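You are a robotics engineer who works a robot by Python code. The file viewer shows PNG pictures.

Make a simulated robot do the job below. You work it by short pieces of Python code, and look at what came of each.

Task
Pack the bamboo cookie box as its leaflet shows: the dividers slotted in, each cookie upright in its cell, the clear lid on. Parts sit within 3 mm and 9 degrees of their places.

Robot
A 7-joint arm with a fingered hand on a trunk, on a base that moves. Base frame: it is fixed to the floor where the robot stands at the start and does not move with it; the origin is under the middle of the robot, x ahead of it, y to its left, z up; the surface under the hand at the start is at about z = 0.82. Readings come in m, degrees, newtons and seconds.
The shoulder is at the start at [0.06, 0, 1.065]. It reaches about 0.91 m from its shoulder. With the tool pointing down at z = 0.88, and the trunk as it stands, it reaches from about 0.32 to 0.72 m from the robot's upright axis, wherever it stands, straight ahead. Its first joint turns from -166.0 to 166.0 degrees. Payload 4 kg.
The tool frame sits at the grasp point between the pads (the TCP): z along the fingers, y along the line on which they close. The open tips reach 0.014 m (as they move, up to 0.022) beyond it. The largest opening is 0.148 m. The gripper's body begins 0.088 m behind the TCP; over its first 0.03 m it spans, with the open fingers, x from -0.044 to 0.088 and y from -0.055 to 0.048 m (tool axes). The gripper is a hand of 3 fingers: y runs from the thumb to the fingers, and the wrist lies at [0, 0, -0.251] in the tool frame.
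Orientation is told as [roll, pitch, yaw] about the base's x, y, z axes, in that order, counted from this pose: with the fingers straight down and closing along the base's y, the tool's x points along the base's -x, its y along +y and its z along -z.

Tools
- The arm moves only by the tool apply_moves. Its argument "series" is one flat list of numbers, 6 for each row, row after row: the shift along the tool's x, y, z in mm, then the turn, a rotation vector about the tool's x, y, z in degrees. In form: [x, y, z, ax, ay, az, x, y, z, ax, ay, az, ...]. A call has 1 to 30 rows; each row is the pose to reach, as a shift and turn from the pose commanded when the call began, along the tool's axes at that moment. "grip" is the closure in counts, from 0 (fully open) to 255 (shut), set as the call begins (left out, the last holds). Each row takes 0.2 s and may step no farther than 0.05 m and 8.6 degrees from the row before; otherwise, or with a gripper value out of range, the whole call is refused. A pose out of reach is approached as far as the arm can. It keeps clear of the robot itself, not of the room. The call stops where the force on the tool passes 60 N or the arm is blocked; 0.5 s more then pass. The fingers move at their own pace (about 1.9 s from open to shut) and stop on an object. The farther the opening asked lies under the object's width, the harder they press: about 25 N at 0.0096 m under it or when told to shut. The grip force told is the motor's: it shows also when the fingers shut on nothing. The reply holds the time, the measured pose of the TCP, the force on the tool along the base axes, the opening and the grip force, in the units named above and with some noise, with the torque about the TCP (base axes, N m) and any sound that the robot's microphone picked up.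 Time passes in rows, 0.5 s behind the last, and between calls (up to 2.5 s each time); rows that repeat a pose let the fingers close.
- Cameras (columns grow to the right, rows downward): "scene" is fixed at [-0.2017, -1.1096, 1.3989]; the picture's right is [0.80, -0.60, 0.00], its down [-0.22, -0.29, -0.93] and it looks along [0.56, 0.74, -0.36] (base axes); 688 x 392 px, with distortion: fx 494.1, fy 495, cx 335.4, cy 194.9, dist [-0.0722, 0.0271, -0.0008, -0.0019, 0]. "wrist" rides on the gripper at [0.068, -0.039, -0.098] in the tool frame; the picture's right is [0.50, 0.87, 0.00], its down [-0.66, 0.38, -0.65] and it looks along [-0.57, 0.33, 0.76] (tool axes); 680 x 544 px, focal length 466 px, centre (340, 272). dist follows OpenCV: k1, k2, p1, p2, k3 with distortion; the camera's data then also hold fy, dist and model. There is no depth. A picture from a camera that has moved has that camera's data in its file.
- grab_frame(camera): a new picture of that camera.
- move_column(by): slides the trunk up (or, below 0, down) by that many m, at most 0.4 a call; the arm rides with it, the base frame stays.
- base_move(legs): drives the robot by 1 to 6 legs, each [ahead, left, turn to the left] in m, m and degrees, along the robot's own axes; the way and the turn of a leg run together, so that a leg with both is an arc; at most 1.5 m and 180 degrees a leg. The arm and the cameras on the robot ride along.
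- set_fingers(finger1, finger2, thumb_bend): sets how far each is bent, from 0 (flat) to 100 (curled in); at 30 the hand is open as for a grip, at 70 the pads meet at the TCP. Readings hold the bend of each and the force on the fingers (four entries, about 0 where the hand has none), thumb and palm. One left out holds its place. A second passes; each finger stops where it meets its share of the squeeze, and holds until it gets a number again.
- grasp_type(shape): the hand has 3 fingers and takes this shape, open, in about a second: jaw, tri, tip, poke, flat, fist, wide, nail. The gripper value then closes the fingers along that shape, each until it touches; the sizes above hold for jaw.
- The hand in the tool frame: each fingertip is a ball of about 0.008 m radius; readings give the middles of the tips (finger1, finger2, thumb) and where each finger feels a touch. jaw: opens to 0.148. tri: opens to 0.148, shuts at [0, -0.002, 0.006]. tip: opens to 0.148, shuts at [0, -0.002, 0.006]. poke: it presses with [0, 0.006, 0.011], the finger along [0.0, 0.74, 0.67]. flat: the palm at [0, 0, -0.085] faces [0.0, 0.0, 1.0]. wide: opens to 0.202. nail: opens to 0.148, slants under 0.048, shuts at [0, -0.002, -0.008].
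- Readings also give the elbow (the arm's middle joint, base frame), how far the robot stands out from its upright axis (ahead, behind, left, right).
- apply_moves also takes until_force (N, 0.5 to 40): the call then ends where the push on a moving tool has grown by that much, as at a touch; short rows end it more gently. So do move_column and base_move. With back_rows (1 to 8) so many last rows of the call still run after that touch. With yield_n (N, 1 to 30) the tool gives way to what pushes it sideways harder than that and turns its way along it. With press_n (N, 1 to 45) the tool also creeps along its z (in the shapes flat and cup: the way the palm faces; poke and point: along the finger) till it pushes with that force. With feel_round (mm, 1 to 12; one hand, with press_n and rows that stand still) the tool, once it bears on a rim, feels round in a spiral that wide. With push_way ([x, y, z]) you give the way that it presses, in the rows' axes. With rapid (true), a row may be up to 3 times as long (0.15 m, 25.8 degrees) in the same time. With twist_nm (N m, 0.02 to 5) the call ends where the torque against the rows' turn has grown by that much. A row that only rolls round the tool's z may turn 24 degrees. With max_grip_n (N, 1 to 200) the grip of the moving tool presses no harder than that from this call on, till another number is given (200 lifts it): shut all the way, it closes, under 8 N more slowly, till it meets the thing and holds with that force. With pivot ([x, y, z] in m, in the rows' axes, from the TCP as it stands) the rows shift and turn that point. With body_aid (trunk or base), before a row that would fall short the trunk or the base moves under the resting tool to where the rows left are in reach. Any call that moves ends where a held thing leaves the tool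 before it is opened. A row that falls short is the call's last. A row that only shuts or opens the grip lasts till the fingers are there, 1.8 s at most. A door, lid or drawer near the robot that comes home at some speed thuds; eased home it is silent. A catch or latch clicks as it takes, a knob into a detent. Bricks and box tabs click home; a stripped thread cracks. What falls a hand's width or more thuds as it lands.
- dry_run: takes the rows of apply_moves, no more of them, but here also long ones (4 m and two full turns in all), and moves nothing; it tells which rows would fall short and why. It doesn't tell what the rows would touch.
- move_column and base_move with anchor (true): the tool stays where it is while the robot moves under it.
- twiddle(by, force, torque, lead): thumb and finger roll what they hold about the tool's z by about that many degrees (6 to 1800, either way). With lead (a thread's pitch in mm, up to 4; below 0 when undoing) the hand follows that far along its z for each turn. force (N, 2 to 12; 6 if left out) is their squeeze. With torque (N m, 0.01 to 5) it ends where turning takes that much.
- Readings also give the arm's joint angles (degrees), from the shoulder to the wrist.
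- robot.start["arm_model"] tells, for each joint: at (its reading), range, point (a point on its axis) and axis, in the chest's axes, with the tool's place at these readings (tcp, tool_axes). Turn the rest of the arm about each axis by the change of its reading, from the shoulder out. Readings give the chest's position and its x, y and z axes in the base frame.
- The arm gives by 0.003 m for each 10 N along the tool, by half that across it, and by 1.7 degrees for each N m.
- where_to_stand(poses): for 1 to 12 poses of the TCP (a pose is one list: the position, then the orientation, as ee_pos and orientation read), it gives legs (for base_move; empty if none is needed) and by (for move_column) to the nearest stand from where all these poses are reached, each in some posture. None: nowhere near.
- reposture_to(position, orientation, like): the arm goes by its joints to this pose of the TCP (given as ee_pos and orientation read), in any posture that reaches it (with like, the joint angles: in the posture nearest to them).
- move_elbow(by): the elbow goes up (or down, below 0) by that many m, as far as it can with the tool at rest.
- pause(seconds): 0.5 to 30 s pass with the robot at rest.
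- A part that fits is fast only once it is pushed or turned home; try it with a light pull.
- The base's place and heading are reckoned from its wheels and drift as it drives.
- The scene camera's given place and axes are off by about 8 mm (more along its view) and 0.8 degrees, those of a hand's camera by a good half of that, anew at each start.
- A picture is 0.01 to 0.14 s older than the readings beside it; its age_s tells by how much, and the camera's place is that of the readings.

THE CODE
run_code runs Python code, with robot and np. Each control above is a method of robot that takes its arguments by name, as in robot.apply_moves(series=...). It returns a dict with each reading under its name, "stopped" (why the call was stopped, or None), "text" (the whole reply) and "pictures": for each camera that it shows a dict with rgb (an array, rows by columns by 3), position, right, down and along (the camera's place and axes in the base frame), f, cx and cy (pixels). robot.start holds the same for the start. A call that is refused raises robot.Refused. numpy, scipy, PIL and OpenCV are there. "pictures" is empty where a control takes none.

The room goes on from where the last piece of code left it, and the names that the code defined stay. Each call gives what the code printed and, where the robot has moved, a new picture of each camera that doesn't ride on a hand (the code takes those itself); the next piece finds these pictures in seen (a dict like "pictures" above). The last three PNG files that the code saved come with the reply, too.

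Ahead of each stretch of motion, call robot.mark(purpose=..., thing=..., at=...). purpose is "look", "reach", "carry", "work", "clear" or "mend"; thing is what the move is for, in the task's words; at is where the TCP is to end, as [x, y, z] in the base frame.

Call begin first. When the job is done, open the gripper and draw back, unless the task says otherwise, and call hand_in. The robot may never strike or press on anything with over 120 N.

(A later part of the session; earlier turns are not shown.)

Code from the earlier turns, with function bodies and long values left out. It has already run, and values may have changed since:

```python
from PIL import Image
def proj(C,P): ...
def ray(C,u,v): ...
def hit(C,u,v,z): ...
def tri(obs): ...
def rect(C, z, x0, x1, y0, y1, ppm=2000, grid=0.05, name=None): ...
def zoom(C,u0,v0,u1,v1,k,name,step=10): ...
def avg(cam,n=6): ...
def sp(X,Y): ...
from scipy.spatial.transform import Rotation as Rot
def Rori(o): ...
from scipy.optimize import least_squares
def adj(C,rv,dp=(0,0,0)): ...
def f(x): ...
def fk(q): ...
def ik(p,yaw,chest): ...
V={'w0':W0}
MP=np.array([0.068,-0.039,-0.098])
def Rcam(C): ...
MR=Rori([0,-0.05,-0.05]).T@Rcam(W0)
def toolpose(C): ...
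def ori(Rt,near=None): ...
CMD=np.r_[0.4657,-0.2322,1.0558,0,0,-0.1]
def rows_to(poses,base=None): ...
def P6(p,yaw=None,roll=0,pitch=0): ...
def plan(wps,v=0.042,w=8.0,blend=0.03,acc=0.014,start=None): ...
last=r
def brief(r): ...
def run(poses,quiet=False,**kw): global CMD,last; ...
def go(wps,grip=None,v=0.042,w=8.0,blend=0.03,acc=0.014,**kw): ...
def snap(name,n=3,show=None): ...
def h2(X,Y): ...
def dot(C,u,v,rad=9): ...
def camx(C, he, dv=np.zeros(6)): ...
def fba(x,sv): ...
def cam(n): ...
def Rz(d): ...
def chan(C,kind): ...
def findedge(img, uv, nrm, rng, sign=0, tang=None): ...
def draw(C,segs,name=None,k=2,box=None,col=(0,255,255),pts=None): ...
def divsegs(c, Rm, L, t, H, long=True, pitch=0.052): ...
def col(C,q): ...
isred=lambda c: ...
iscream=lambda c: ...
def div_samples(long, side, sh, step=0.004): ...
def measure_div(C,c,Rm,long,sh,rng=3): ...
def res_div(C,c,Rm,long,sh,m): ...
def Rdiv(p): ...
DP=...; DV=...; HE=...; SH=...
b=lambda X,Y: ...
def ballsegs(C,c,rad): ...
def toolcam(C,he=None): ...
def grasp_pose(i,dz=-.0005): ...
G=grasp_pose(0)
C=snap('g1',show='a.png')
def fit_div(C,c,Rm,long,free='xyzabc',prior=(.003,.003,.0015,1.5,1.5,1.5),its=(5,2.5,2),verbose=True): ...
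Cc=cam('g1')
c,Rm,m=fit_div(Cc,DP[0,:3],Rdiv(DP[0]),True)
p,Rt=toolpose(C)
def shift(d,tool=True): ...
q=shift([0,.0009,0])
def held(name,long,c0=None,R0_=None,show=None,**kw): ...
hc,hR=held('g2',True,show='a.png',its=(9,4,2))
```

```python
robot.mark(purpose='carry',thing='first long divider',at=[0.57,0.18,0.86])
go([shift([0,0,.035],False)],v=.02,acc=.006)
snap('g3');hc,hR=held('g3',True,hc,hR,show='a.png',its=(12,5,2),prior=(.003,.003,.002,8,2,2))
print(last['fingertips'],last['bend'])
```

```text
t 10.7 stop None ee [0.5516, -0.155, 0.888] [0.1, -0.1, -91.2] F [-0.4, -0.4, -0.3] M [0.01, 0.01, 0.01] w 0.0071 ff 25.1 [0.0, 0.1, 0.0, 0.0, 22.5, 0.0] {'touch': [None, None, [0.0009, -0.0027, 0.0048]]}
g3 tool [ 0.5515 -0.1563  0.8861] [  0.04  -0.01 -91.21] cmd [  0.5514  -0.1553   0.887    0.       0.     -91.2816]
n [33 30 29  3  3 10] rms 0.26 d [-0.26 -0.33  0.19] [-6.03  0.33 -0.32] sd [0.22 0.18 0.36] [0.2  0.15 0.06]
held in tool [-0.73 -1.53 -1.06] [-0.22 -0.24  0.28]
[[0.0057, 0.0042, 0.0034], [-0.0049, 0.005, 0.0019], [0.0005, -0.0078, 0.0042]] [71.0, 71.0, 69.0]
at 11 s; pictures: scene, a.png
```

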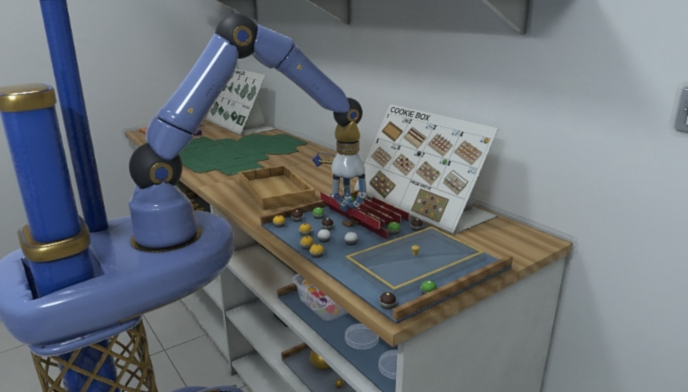

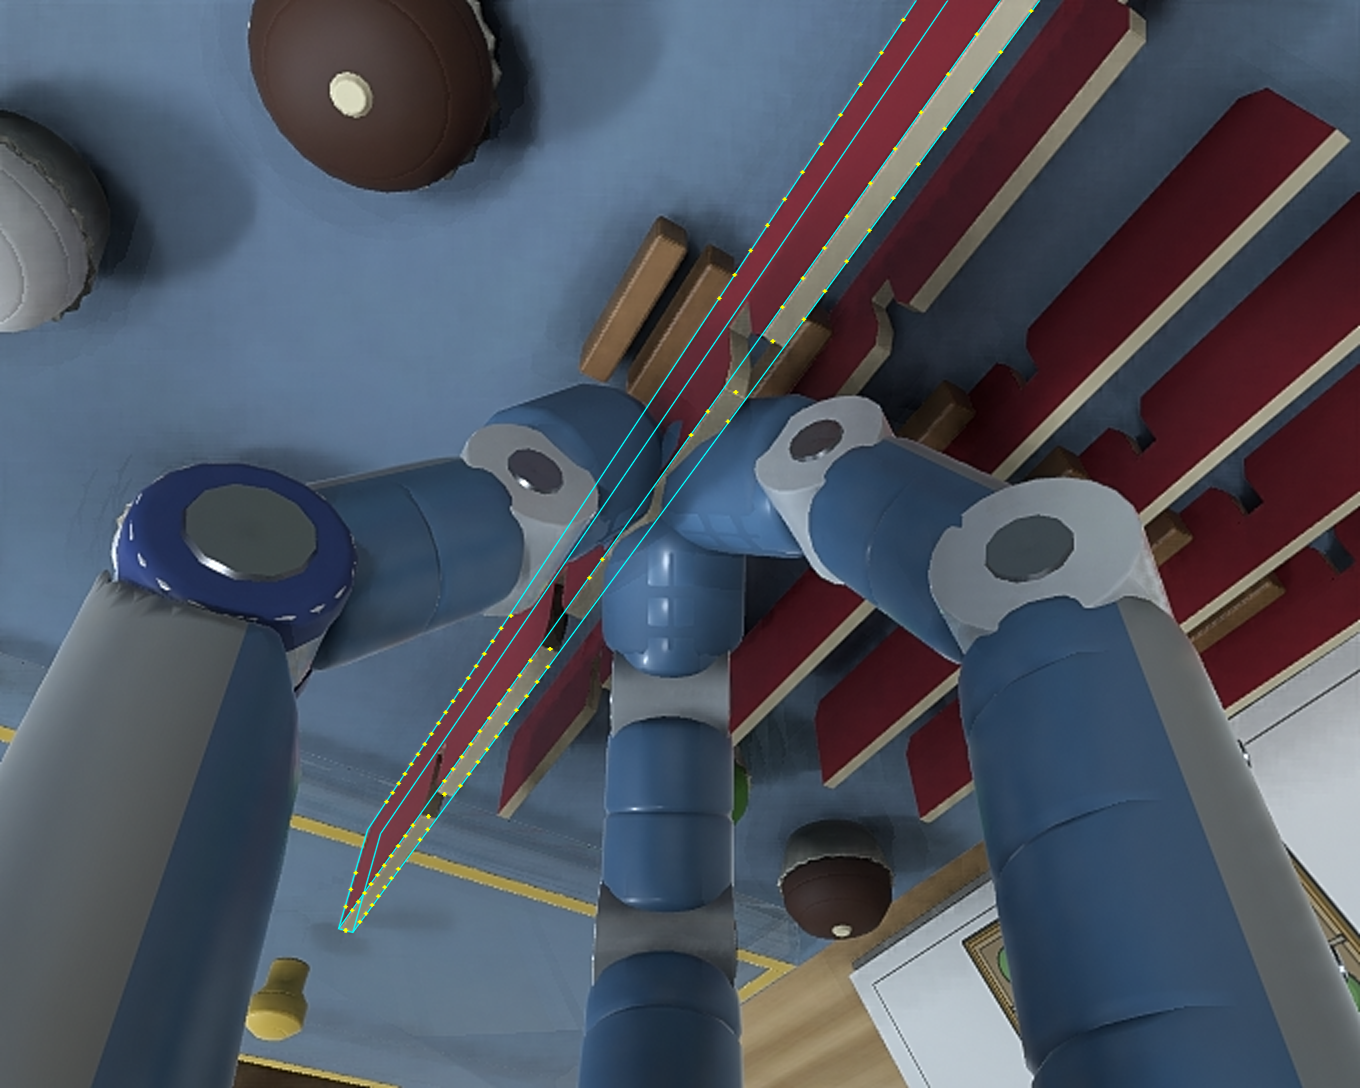

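```python
C0=cam('w0');C1=cam('w1')
for z in (.852,.856,.86):
    pts=np.array([hit(C0,u,v,z) for u,v in [(468.5,336),(480,335.5),(509,360),(539,381.2),(565.5,400.3),(590,418),(524.5,305.5),(577.5,272)]])
    print(z,pts[:,:2].round(4).tolist(),np.linalg.norm(np.diff(pts[2:6],axis=0),axis=1).round(4),np.linalg.norm(pts[6]-pts[7]).round(4))
print(tri([(C0,468.5,336),(C1,*h2(1077,679))]),tri([(C0,460,307),(C1,*h2(1055,620))]))
```

```text
0.852 [[0.5987, 0.068], [0.5925, 0.0771], [0.6062, 0.1276], [0.6167, 0.1804], [0.6274, 0.2321], [0.6382, 0.2844], [0.5409, 0.0847], [0.4886, 0.0947]] [0.0538 0.0528 0.0534] 0.0532
0.856 [[0.5956, 0.0643], [0.5895, 0.0733], [0.603, 0.1232], [0.6134, 0.1753], [0.6239, 0.2263], [0.6346, 0.2778], [0.5386, 0.0808], [0.487, 0.0906]] [0.0531 0.0521 0.0526] 0.0525
0.86 [[0.5925, 0.0606], [0.5865, 0.0695], [0.5999, 0.1187], [0.6101, 0.1701], [0.6204, 0.2204], [0.631, 0.2713], [0.5362, 0.0769], [0.4853, 0.0866]] [0.0524 0.0514 0.0519] 0.0518
(array([0.59477098, 0.06314731, 0.85778344]), [array([-0. ,  0.5]), array([ 0. , -0.5])]) (array([0.58864459, 0.05511439, 0.82789606]), [array([-0. ,  0.3]), array([ 0. , -0.3])])
at 11 s; pictures: none, as the robot has not moved
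```

```python
BOX=np.array([.538,.212,.858,78.5])   # centre, rim z, heading of the long axis
def bw(p,B=None):
    B=BOX if B is None else B
    return B[:3]+np.array(p,float)@Rz(B[3]).T
tgt=bw([0,-.026,0]);print(tgt)
robot.mark(purpose='carry',thing='first long divider',at=[float(tgt[0]),float(tgt[1]),0.855])
go([P6([.553,-.13,.94],-92),P6([tgt[0],tgt[1],.965],-101.5)],blend=.06)
snap('b1');hc,hR=held('b1',True,hc,hR,its=(5,2))
Image.fromarray(V['b1']['rgb']).resize((1360,1088),Image.LANCZOS).save('a.png')
```

```text
[0.56347804 0.20681643 0.858     ]
t 13.6 stop None ee [0.562, 0.2061, 0.9639] [0.2, -0.2, -101.3] F [0.4, -0.5, -0.2] M [0.01, 0.0, -0.01] w 0.0071 ff 25.3 [0.0, 0.0, 0.0, 0.0, 22.1, 0.1] {'touch': [None, None, [0.0001, -0.003, 0.006]]}
b1 tool [0.5626 0.2061 0.9648] [  -0.03   -0.22 -101.37] cmd [   0.5635    0.2068    0.965     0.        0.     -101.5   ]
n [33 31 29  3  3 12] rms 0.31 d [-0.05 -0.05 -0.01] [-0.43  0.07  0.  ] sd [0.2  0.12 0.33] [0.19 0.13 0.05]
held in tool [-0.78 -1.48 -1.06] [-0.65 -0.31  0.28]
at 14 s; pictures: scene, a.png
```

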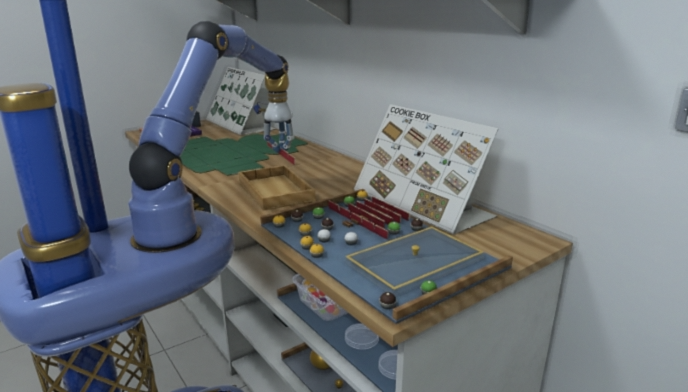

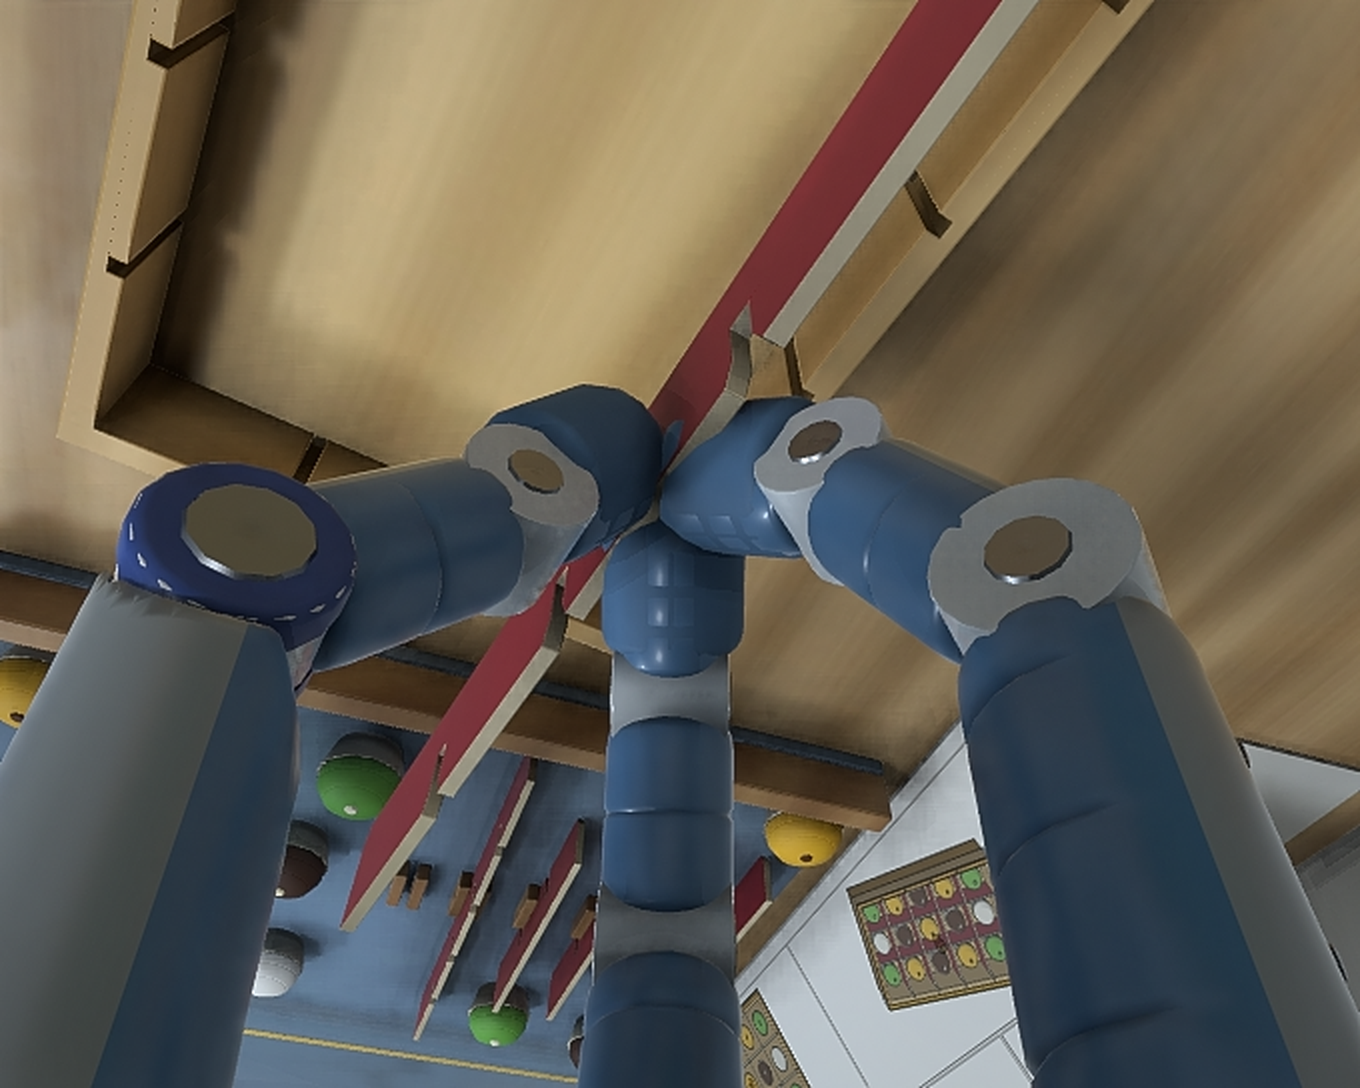

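```python
BS=np.array([.1285,.0765,.007,.0045,.003,.026,.052])  # A,B,wall,groove w,groove d,depth,pitch
def box_edges(bs):
    A,B,tw,gw,gd,D,pit=bs;E=[]  # (a,b,tag)
    for s in(-1,1):
        E.append(((-A-tw,s*(B+tw),0),(A+tw,s*(B+tw),0),'out'));E.append(((s*(A+tw),-B-tw,0),(s*(A+tw),B+tw,0),'out'))
        gx=np.array([-1.5,-.5,.5,1.5])*pit;ed=np.r_[-A,np.ravel([[g-gw/2,g+gw/2] for g in gx]),A].reshape(-1,2)
        for a,b in ed:E+=[((a,s*B,0),(b,s*B,0),'in'),((a,s*B,-D),(b,s*B,-D),'floor')]
        for g in gx:
            E.append(((g-gw/2,s*(B+gd),0),(g+gw/2,s*(B+gd),0),'gb'))
            for e in(-1,1):E+=[((g+e*gw/2,s*B,0),(g+e*gw/2,s*(B+gd),0),'gs'),((g+e*gw/2,s*B,0),(g+e*gw/2,s*B,-D),'gv')]
        gy=np.array([-.5,.5])*pit;ed=np.r_[-B,np.ravel([[g-gw/2,g+gw/2] for g in gy]),B].reshape(-1,2)
        for a,b in ed:E+=[((s*A,a,0),(s*A,b,0),'in'),((s*A,a,-D),(s*A,b,-D),'floor')]
        for g in gy:
            E.append(((s*(A+gd),g-gw/2,0),(s*(A+gd),g+gw/2,0),'gb'))
            for e in(-1,1):E+=[((s*A,g+e*gw/2,0),(s*(A+gd),g+e*gw/2,0),'gs'),((s*A,g+e*gw/2,0),(s*A,g+e*gw/2,-D),'gv')]
        for t in(-1,1):E.append(((s*A,t*B,0),(s*A,t*B,-D),'cv'))
    return E
def boxsegs(B=None,bs=None): return [(bw(a,B),bw(b,B)) for a,b,t in box_edges(BS if bs is None else bs)]
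draw(cam('b1'),boxsegs(),'a.png',5,(10,0,290,270))
draw(cam('b1'),boxsegs(),'b.png',6,(360,0,600,230))
draw(cam('w0'),boxsegs(),'c.png',6,(440,180,660,440))
```

```text
at 14 s; pictures: a.png, b.png, c.png
```

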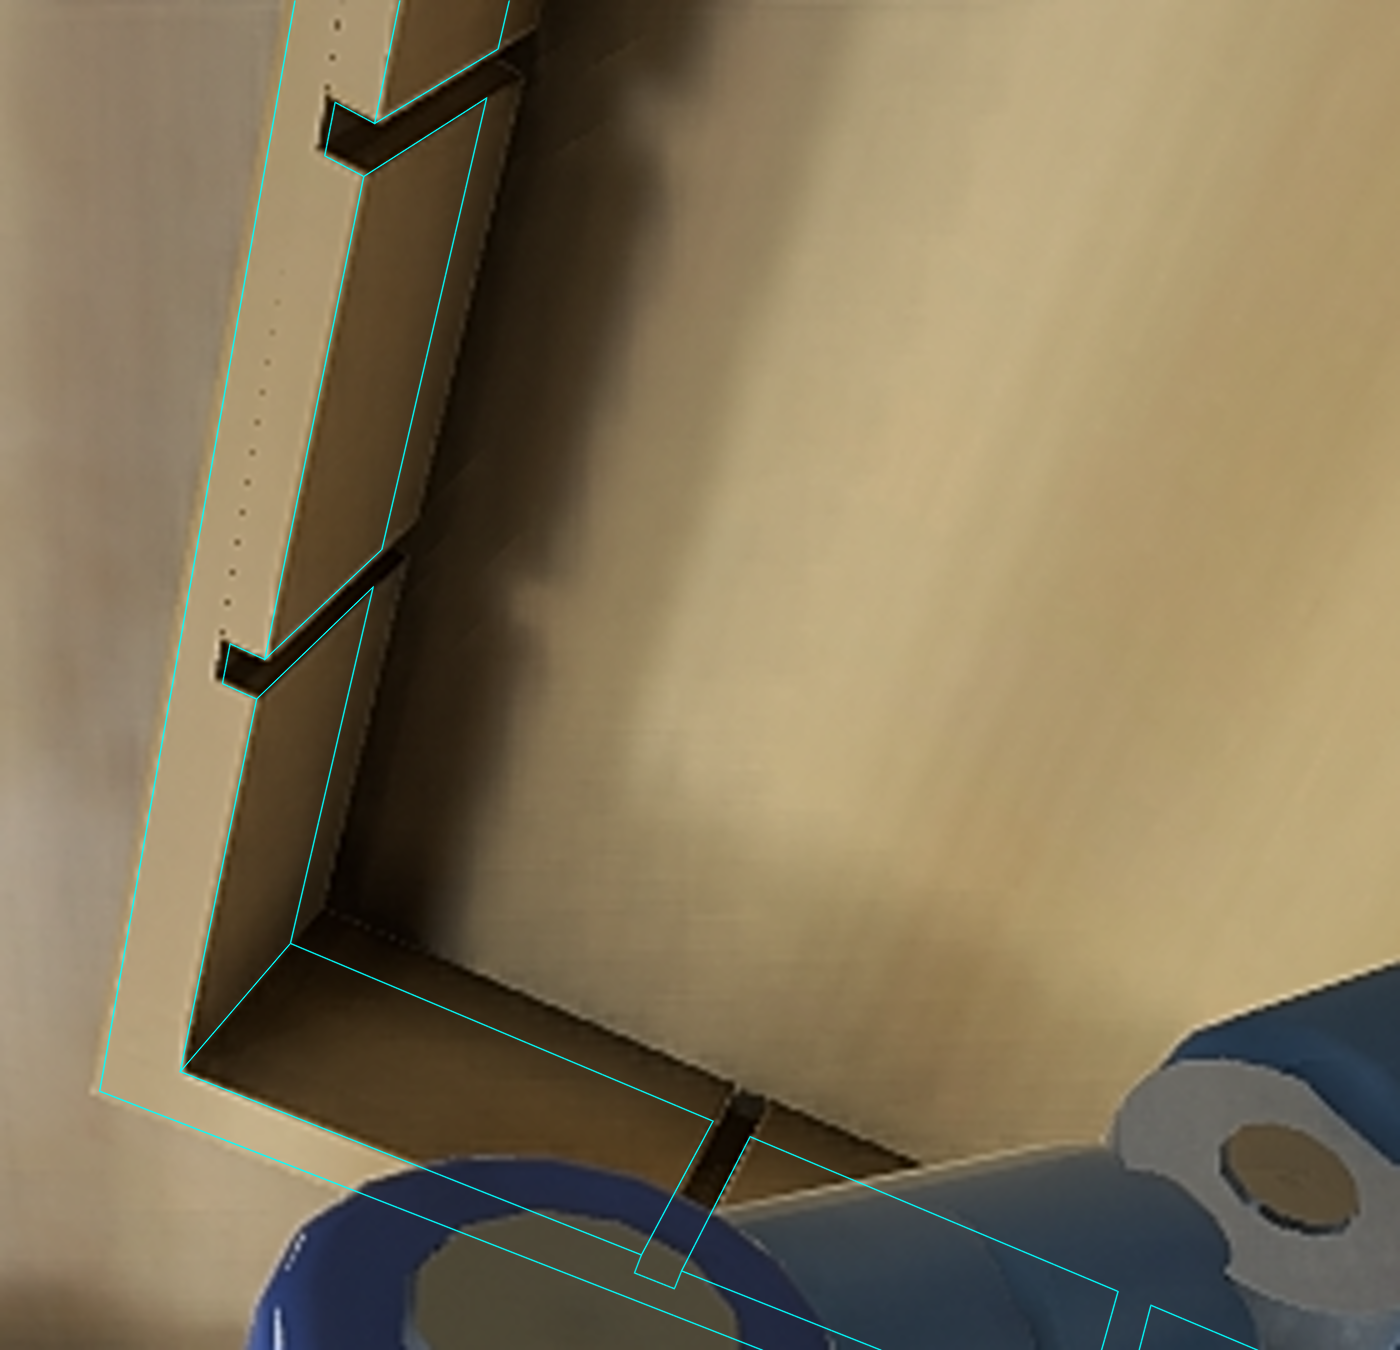

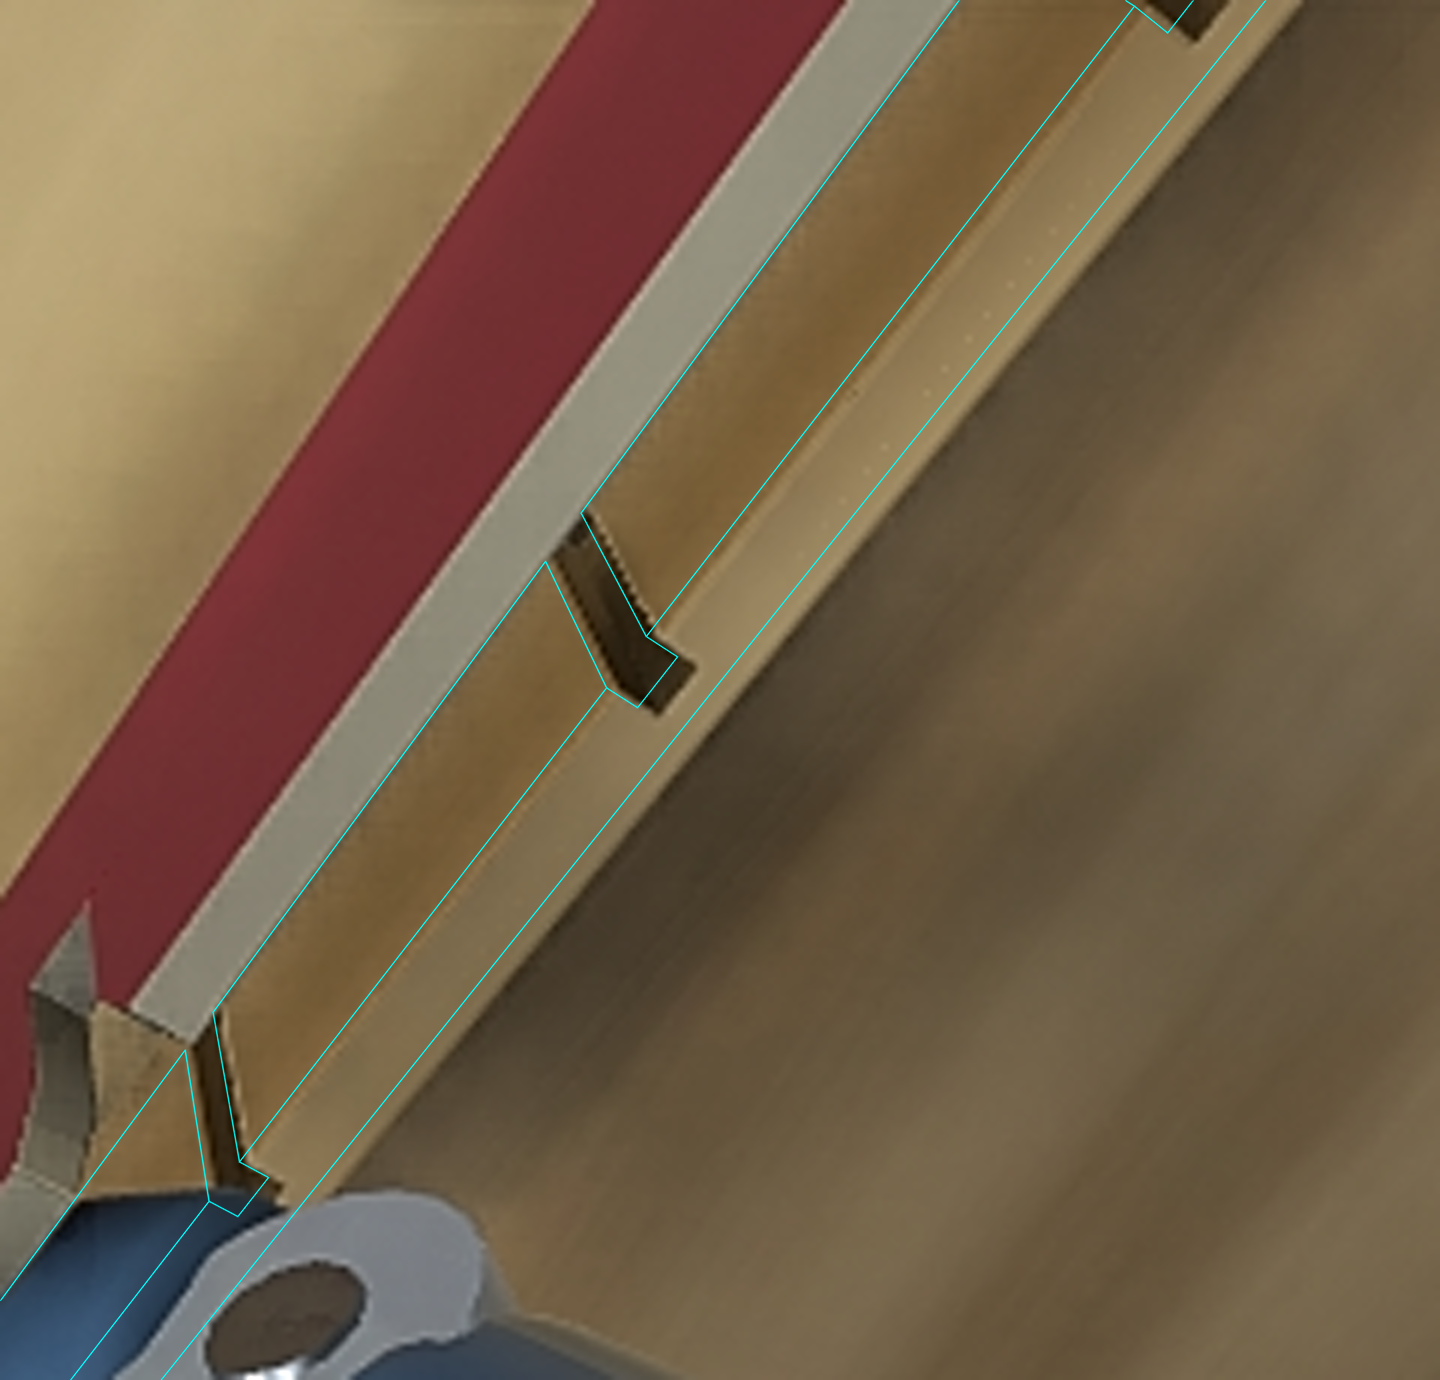

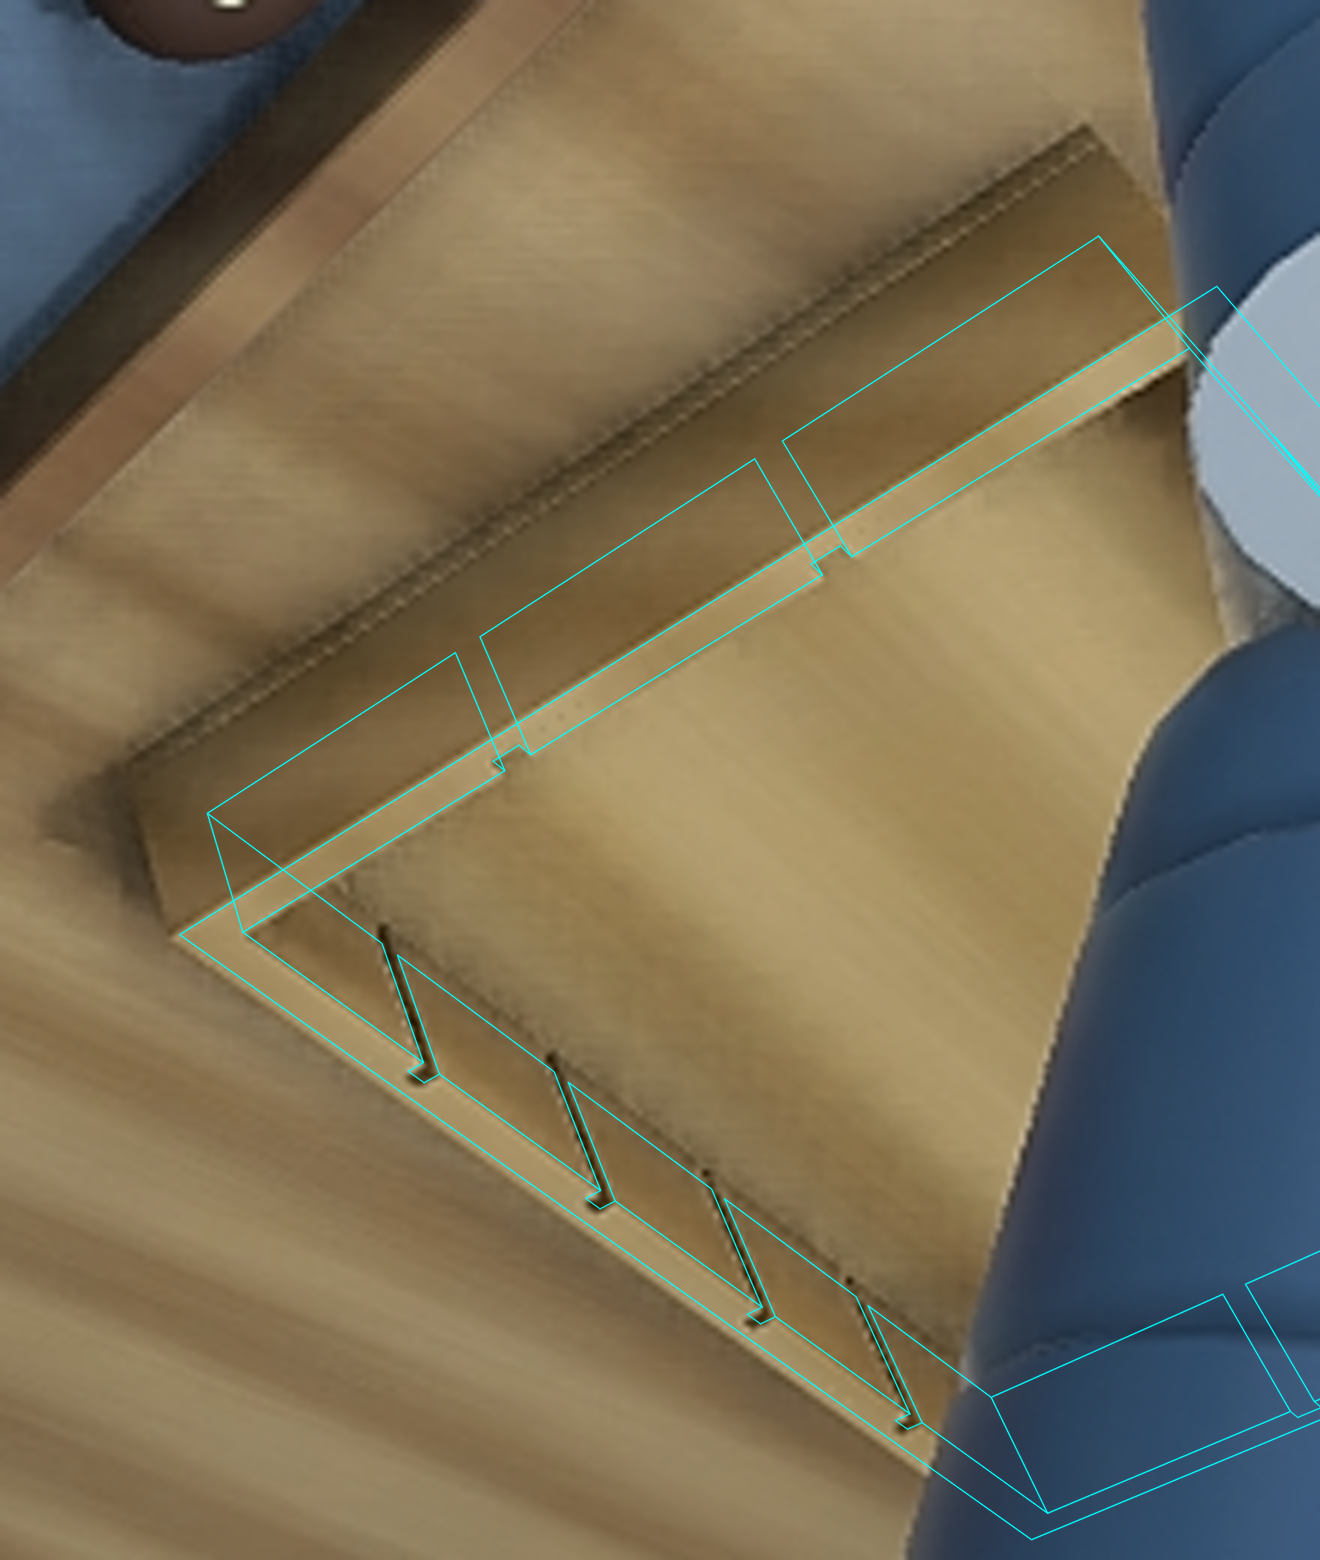

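```python
def box_samples(bs):
    E0=box_edges(np.array([.1285,.0765,.007,.0045,.003,.033,.052]));E=box_edges(bs);P_=[];D_=[];T_=[]
    for (a0,b0,t),(a,b,_) in zip(E0,E):
        a,b=np.array(a,float),np.array(b,float);L=np.linalg.norm(np.array(a0)-np.array(b0))
        fs=[.5,.5] if L<.006 else np.arange(.004,L-.003,.004 if t in('gv','cv') else .006)/L
        for f in fs:P_.append(a+(b-a)*f);D_.append((b-a)/np.linalg.norm(b-a));T_.append(t)
    return np.array(P_),np.array(D_),np.array(T_)
iswood=lambda c:((c[:,0]>c[:,2]*1.2)&(c[:,1]>c[:,0]*.6)&(c[:,1]>c[:,2]*1.1))
def measure_box(C,B,bs,rng,tags=None):
    p,d,t=box_samples(bs);Pw=bw(p,B);uv=proj(C,Pw);tg=proj(C,bw(p+d*1e-4,B))-uv;tg/=np.linalg.norm(tg,axis=1)[:,None]+1e-12
    n=np.stack([-tg[:,1],tg[:,0]],1);cl=Rz(B[3]).T@(C['position']-B[:3])
    ok=(uv[:,0]>5)&(uv[:,0]<674)&(uv[:,1]>5)&(uv[:,1]<538)
    k=(0-p[:,2])/(cl[2]-p[:,2]);x=p+(cl-p)*k[:,None]
    ok&=(p[:,2]>-1e-6)|((np.abs(x[:,0])<bs[0]-.0002)&(np.abs(x[:,1])<bs[1]-.0002))
    if tags: ok&=np.isin(t,tags)
    idx=np.where(ok)[0];uv=uv[idx];n=n[idx];t=t[idx];p=p[idx]
    # groove edges: the groove side is the darker one
    sg=np.zeros(len(idx));g=np.isin(t,('gb','gs','gv'))
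    onl=np.abs(p[:,1])>bs[1]-.001;gc=p.copy()
    gc[:,0]=np.where(onl,(np.floor(p[:,0]/bs[6])+.5)*bs[6],np.sign(p[:,0])*(bs[0]+bs[4]/2*(t!='gv')))
    gc[:,1]=np.where(onl,np.sign(p[:,1])*(bs[1]+bs[4]/2*(t!='gv')),np.sign(p[:,1])*bs[6]/2)
    sg=-np.sign(((proj(C,bw(gc,B))-uv)*n).sum(1))
    L=chan(C,'L');o1,s1=findedge(L,uv,n,rng);o2,s2=findedge(L,uv,n,rng,sg)
    off=np.where(g,o2,o1);st=np.where(g,s2,s1);q=uv+n*off[:,None]
    ok=(st>np.where(g,20,9))&iswood(col(C,q+n*3)+[2,1,0])&iswood(col(C,q-n*3)+[2,1,0])&iswood(col(C,q+n*1.5)+[2,1,0])&iswood(col(C,q-n*1.5)+[2,1,0])
    return dict(idx=idx[ok],q=q[ok],n=n[ok],t=t[ok])
def res_box(C,B,bs,m,p=None):
    p=box_samples(bs)[0] if p is None else p
    return ((proj(C,bw(p[m['idx']],B))-m['q'])*m['n']).sum(1)
rob=lambda e:e/(1+(e/1.5)**2)**.35
def fit_box_multi(ns,rngs=(6,3,2),shape=True):
    global BOX,BS
    for n in ns: DV.setdefault(n,np.zeros(6))
    for rng in rngs:
        M={n:measure_box(cam(n),BOX,BS,rng) for n in ns};B0=BS.copy();D0={n:(DV[n].copy() if n in('w0','w1') else np.zeros(6)) for n in ns}
        def f(x):
            p=box_samples(x[4:11])[0];r=[]
            for i,n in enumerate(ns):
                dv=x[11+6*i:17+6*i];r+=[rob(res_box(camx(V[n],HE,dv),x[:4],x[4:11],M[n],p)/.5),(dv-D0[n])[:3]/np.radians(.07),(dv-D0[n])[3:]/.0005]
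            r+=[(x[4:11]-B0)/(np.array([.003]*6+[.00003]) if shape else 1e-6)]
            return np.concatenate(r)
        x0=np.r_[BOX,BS,np.ravel([DV[n] for n in ns])];xs=np.full(len(x0),.001);xs[3]=.1
        s=least_squares(f,x0,x_scale=xs,max_nfev=15);BOX=s.x[:4];BS=s.x[4:11]
        for i,n in enumerate(ns):DV[n]=s.x[11+6*i:17+6*i]
    print('BOX',BOX.round(4),'BS',(BS*1000).round(2))
    for n in ns:print(n,len(M[n]['idx']),np.median(np.abs(res_box(cam(n),BOX,BS,M[n]))).round(2),np.degrees(DV[n][:3]).round(2),(DV[n][3:]*1000).round(2))
    return M
BS[5]=.033;BS[2]=.0078;BS[4]=.0035;BOX[0]+=.0005
M=fit_box_multi(['w0','w1','b1'])
draw(cam('b1'),boxsegs(),'a.png',3,(10,0,600,340),pts=M['b1']['q'])
draw(cam('w0'),boxsegs(),'c.png',5,(440,180,660,440),pts=M['w0']['q'])
```

```text
BOX [ 0.5383  0.2122  0.8586 78.3976] BS [128.54  76.46   7.93   4.37   3.95  34.02  52.03]
w0 228 0.14 [-0.09  0.03 -0.06] [0.78 0.71 0.08]
w1 101 0.16 [-0.01  0.09 -0.03] [0.25 0.73 0.27]
b1 147 0.14 [-0.03  0.03 -0.03] [-0.19 -0.13  0.01]
at 14 s; pictures: a.png, c.png
```

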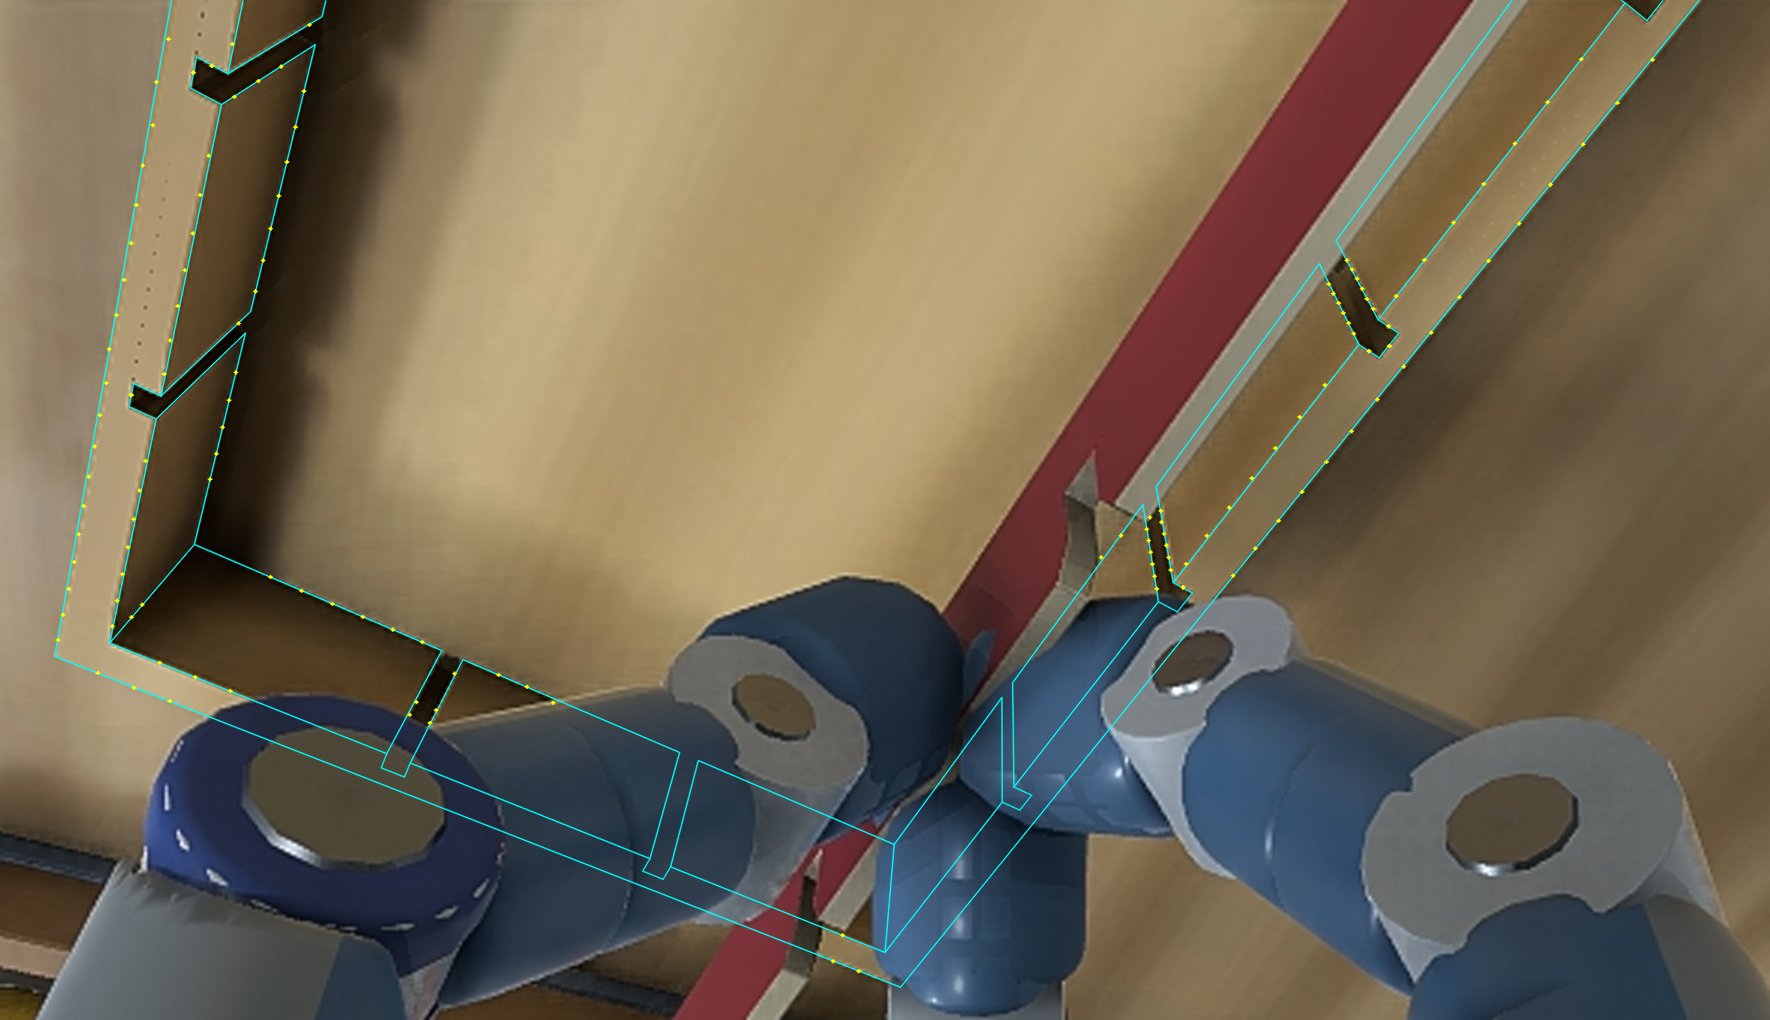

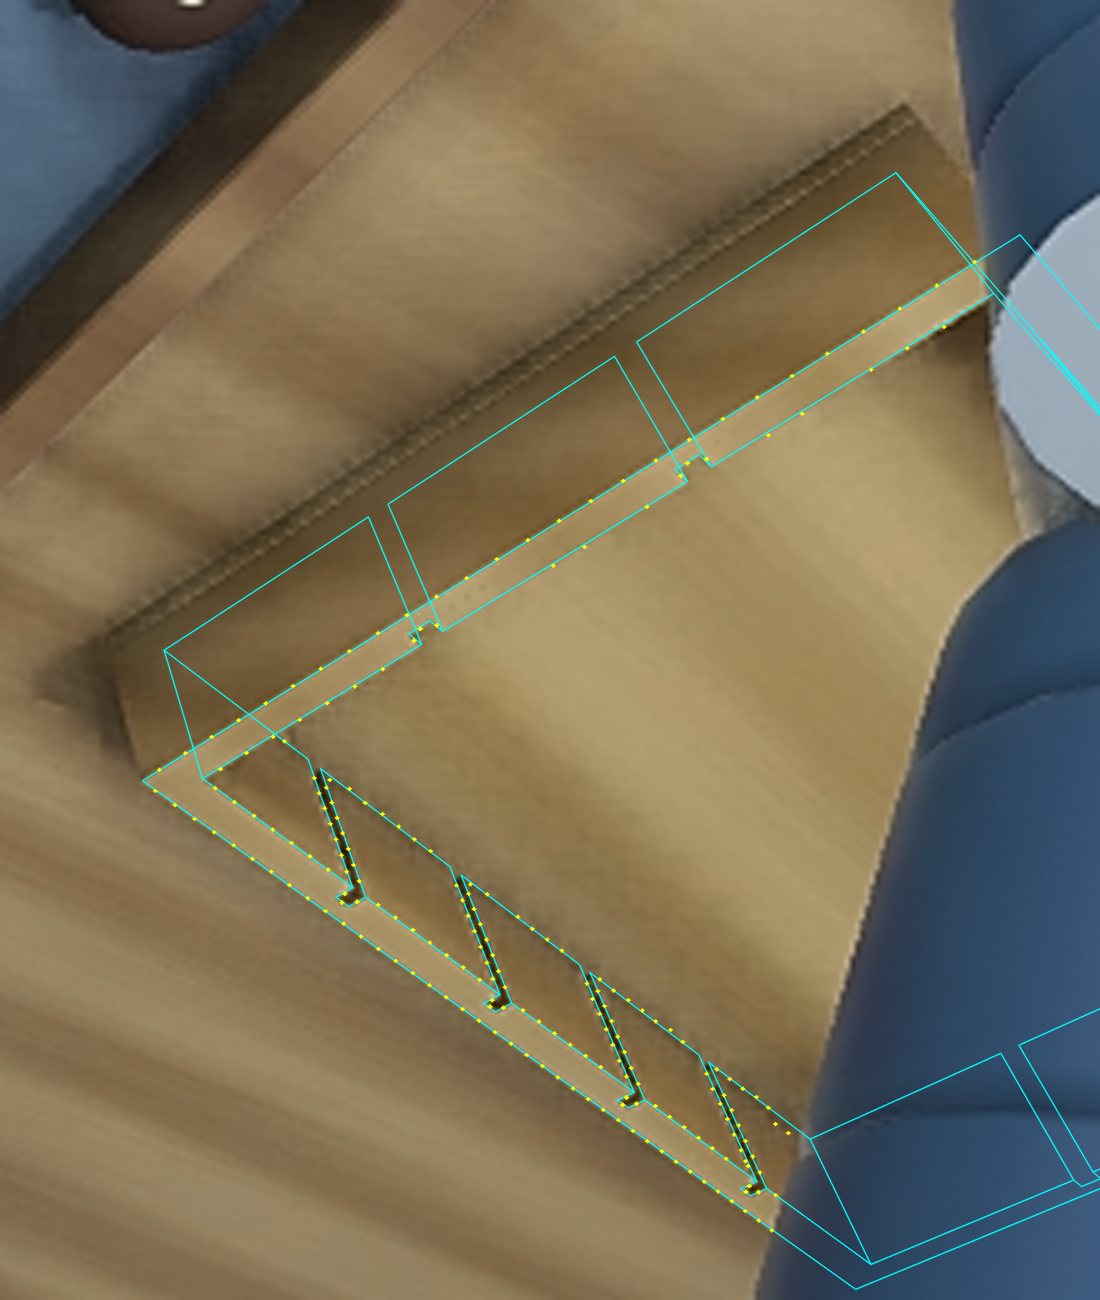

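```python
_md=measure_div
def measure_div(C,c,Rm,long,sh,rng=3):
    m=_md(C,c,Rm,long,sh,rng)
    if np.linalg.norm(C['position'])<.2:   # tool frame: leave out what lies at the fingertips
        p=div_samples(long,m['side'],sh)[0][m['idx']];k=np.abs(p[:,0])>.017
        m={a:(b[k] if a!='side' else b) for a,b in m.items()}
    return m
SH[0]=.2625;SH[1]=.1587;SH[2]=.0031;SH[3]=.024;SH[4]=.052
def locate(n,rngs=(6,3,2),show=None):
    dv=np.zeros(6);p=box_samples(BS)[0];pr=np.r_[np.radians([.08,.08,.4]),.002,.002,.0007]
    for rng in rngs:
        m=measure_box(camx(V[n],HE,dv),BOX,BS,rng)
        s=least_squares(lambda x:np.r_[rob(res_box(camx(V[n],HE,x),BOX,BS,m,p)/.5),x/pr],dv,x_scale=pr);dv=s.x
    DV[n]=dv;sd=np.sqrt(np.diag(np.linalg.inv(s.jac.T@s.jac)))
    print('locate',n,len(m['idx']),'med',np.median(np.abs(res_box(cam(n),BOX,BS,m,p))).round(2),np.degrees(dv[:3]).round(2),(dv[3:]*1000).round(2),'sd',np.degrees(sd[:3]).round(2),(sd[3:]*1000).round(2))
    return m
def tool_of(n):
    p,Rt=toolpose(V[n]);dv=DV.get(n,np.zeros(6));return p+dv[3:],Rot.from_rotvec(dv[:3]).as_matrix()@Rt
def want_tool(slot,heading,ztop,hc,hR):
    Rd=Rz(BOX[3]+heading);Rt=Rd@hR.T;c=bw([slot[0],slot[1],ztop]);return np.r_[c-Rt@hc,ori(Rt,CMD[5])]
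def report(n,slot,heading,long,hc,hR):
    p,Rt=tool_of(n);Rd=Rz(BOX[3]+heading);o=bw([slot[0],slot[1],0]);L=SH[0 if long else 1]
    for e in(-1,1):
        print(' end',e,'bottom',(Rd.T@(p+Rt@(hc+hR@[e*L/2,0,-SH[3]])-o)*1000-[e*L*500,0,0]).round(2),'top',(Rd.T@(p+Rt@(hc+hR@[e*L/2,0,0])-o)*1000-[e*L*500,0,0]).round(2))
    return np.r_[p,ori(Rt,CMD[5])]
def showboth(n,long,hc,hR,name,m=None,k=2,box=None):
    p,Rt=tool_of(n);draw(cam(n),boxsegs()+divsegs(p+Rt@hc,Rt@hR,SH[0 if long else 1],SH[2],SH[3]),name,k,box,pts=None if m is None else m['q'])
hc,hR=held('b1',True,hc,hR,its=(3,2))
slot=(0,-.026);act=report('b1',slot,0,True,hc,hR)
w_=want_tool(slot,0,.028,hc,hR);print(w_,act)
go([CMD+w_-act],v=.03,acc=.01)
snap('b2');m=locate('b2');hc,hR=held('b2',True,hc,hR,its=(3,2));act=report('b2',slot,0,True,hc,hR)
showboth('b2',True,hc,hR,'a.png',m)
```

```text
n [31 31 29  3  3 12] rms 0.31 d [-0.24 -0.12 -0.36] [-0.12  0.06 -0.02] sd [0.21 0.12 0.33] [0.19 0.13 0.05]
held in tool [-1.02 -1.36 -0.7 ] [-0.77 -0.36  0.3 ]
 end -1 bottom [-2.55  2.45 84.37] top [ -2.29   2.75 108.37]
 end 1 bottom [-2.57  1.99 81.52] top [ -2.31   2.29 105.52]
[   0.56534081    0.2077171     0.88590827   -0.76806435    0.36542324 -101.30749368] [   0.5624193     0.20595954    0.96485519   -0.0536074    -0.26087972 -101.40177247]
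t 15.2 stop None ee [0.565, 0.2079, 0.8852] [-0.6, 0.6, -101.4] F [-0.1, 0.4, -1.0] M [0.0, 0.04, -0.04] w 0.0071 ff 25.1 [0.0, 0.0, 0.0, 0.0, 22.1, 0.0] {'touch': [None, None, [-0.0007, -0.0029, 0.0045]]}
b2 tool [0.5653 0.2079 0.8853] [  -0.72    0.57 -101.39] cmd [   0.5664    0.2086    0.8861   -0.7145    0.6263 -101.4057]
locate b2 119 med 0.16 [-0.    0.12  0.04] [-0.56  0.45 -0.33] sd [0.04 0.05 0.04] [0.08 0.06 0.06]
n [31 33 29  3  3 12] rms 0.23 d [-0.02 -0.02  0.02] [-0.1   0.   -0.03] sd [0.2  0.12 0.33] [0.19 0.13 0.05]
held in tool [-1.04 -1.34 -0.72] [-0.87 -0.36  0.33]
 end -1 bottom [0.6  0.91 2.72] top [ 0.52  0.92 26.72]
 end 1 bottom [0.6  0.53 3.52] top [ 0.52  0.54 27.52]
at 15 s; pictures: scene, a.png
```

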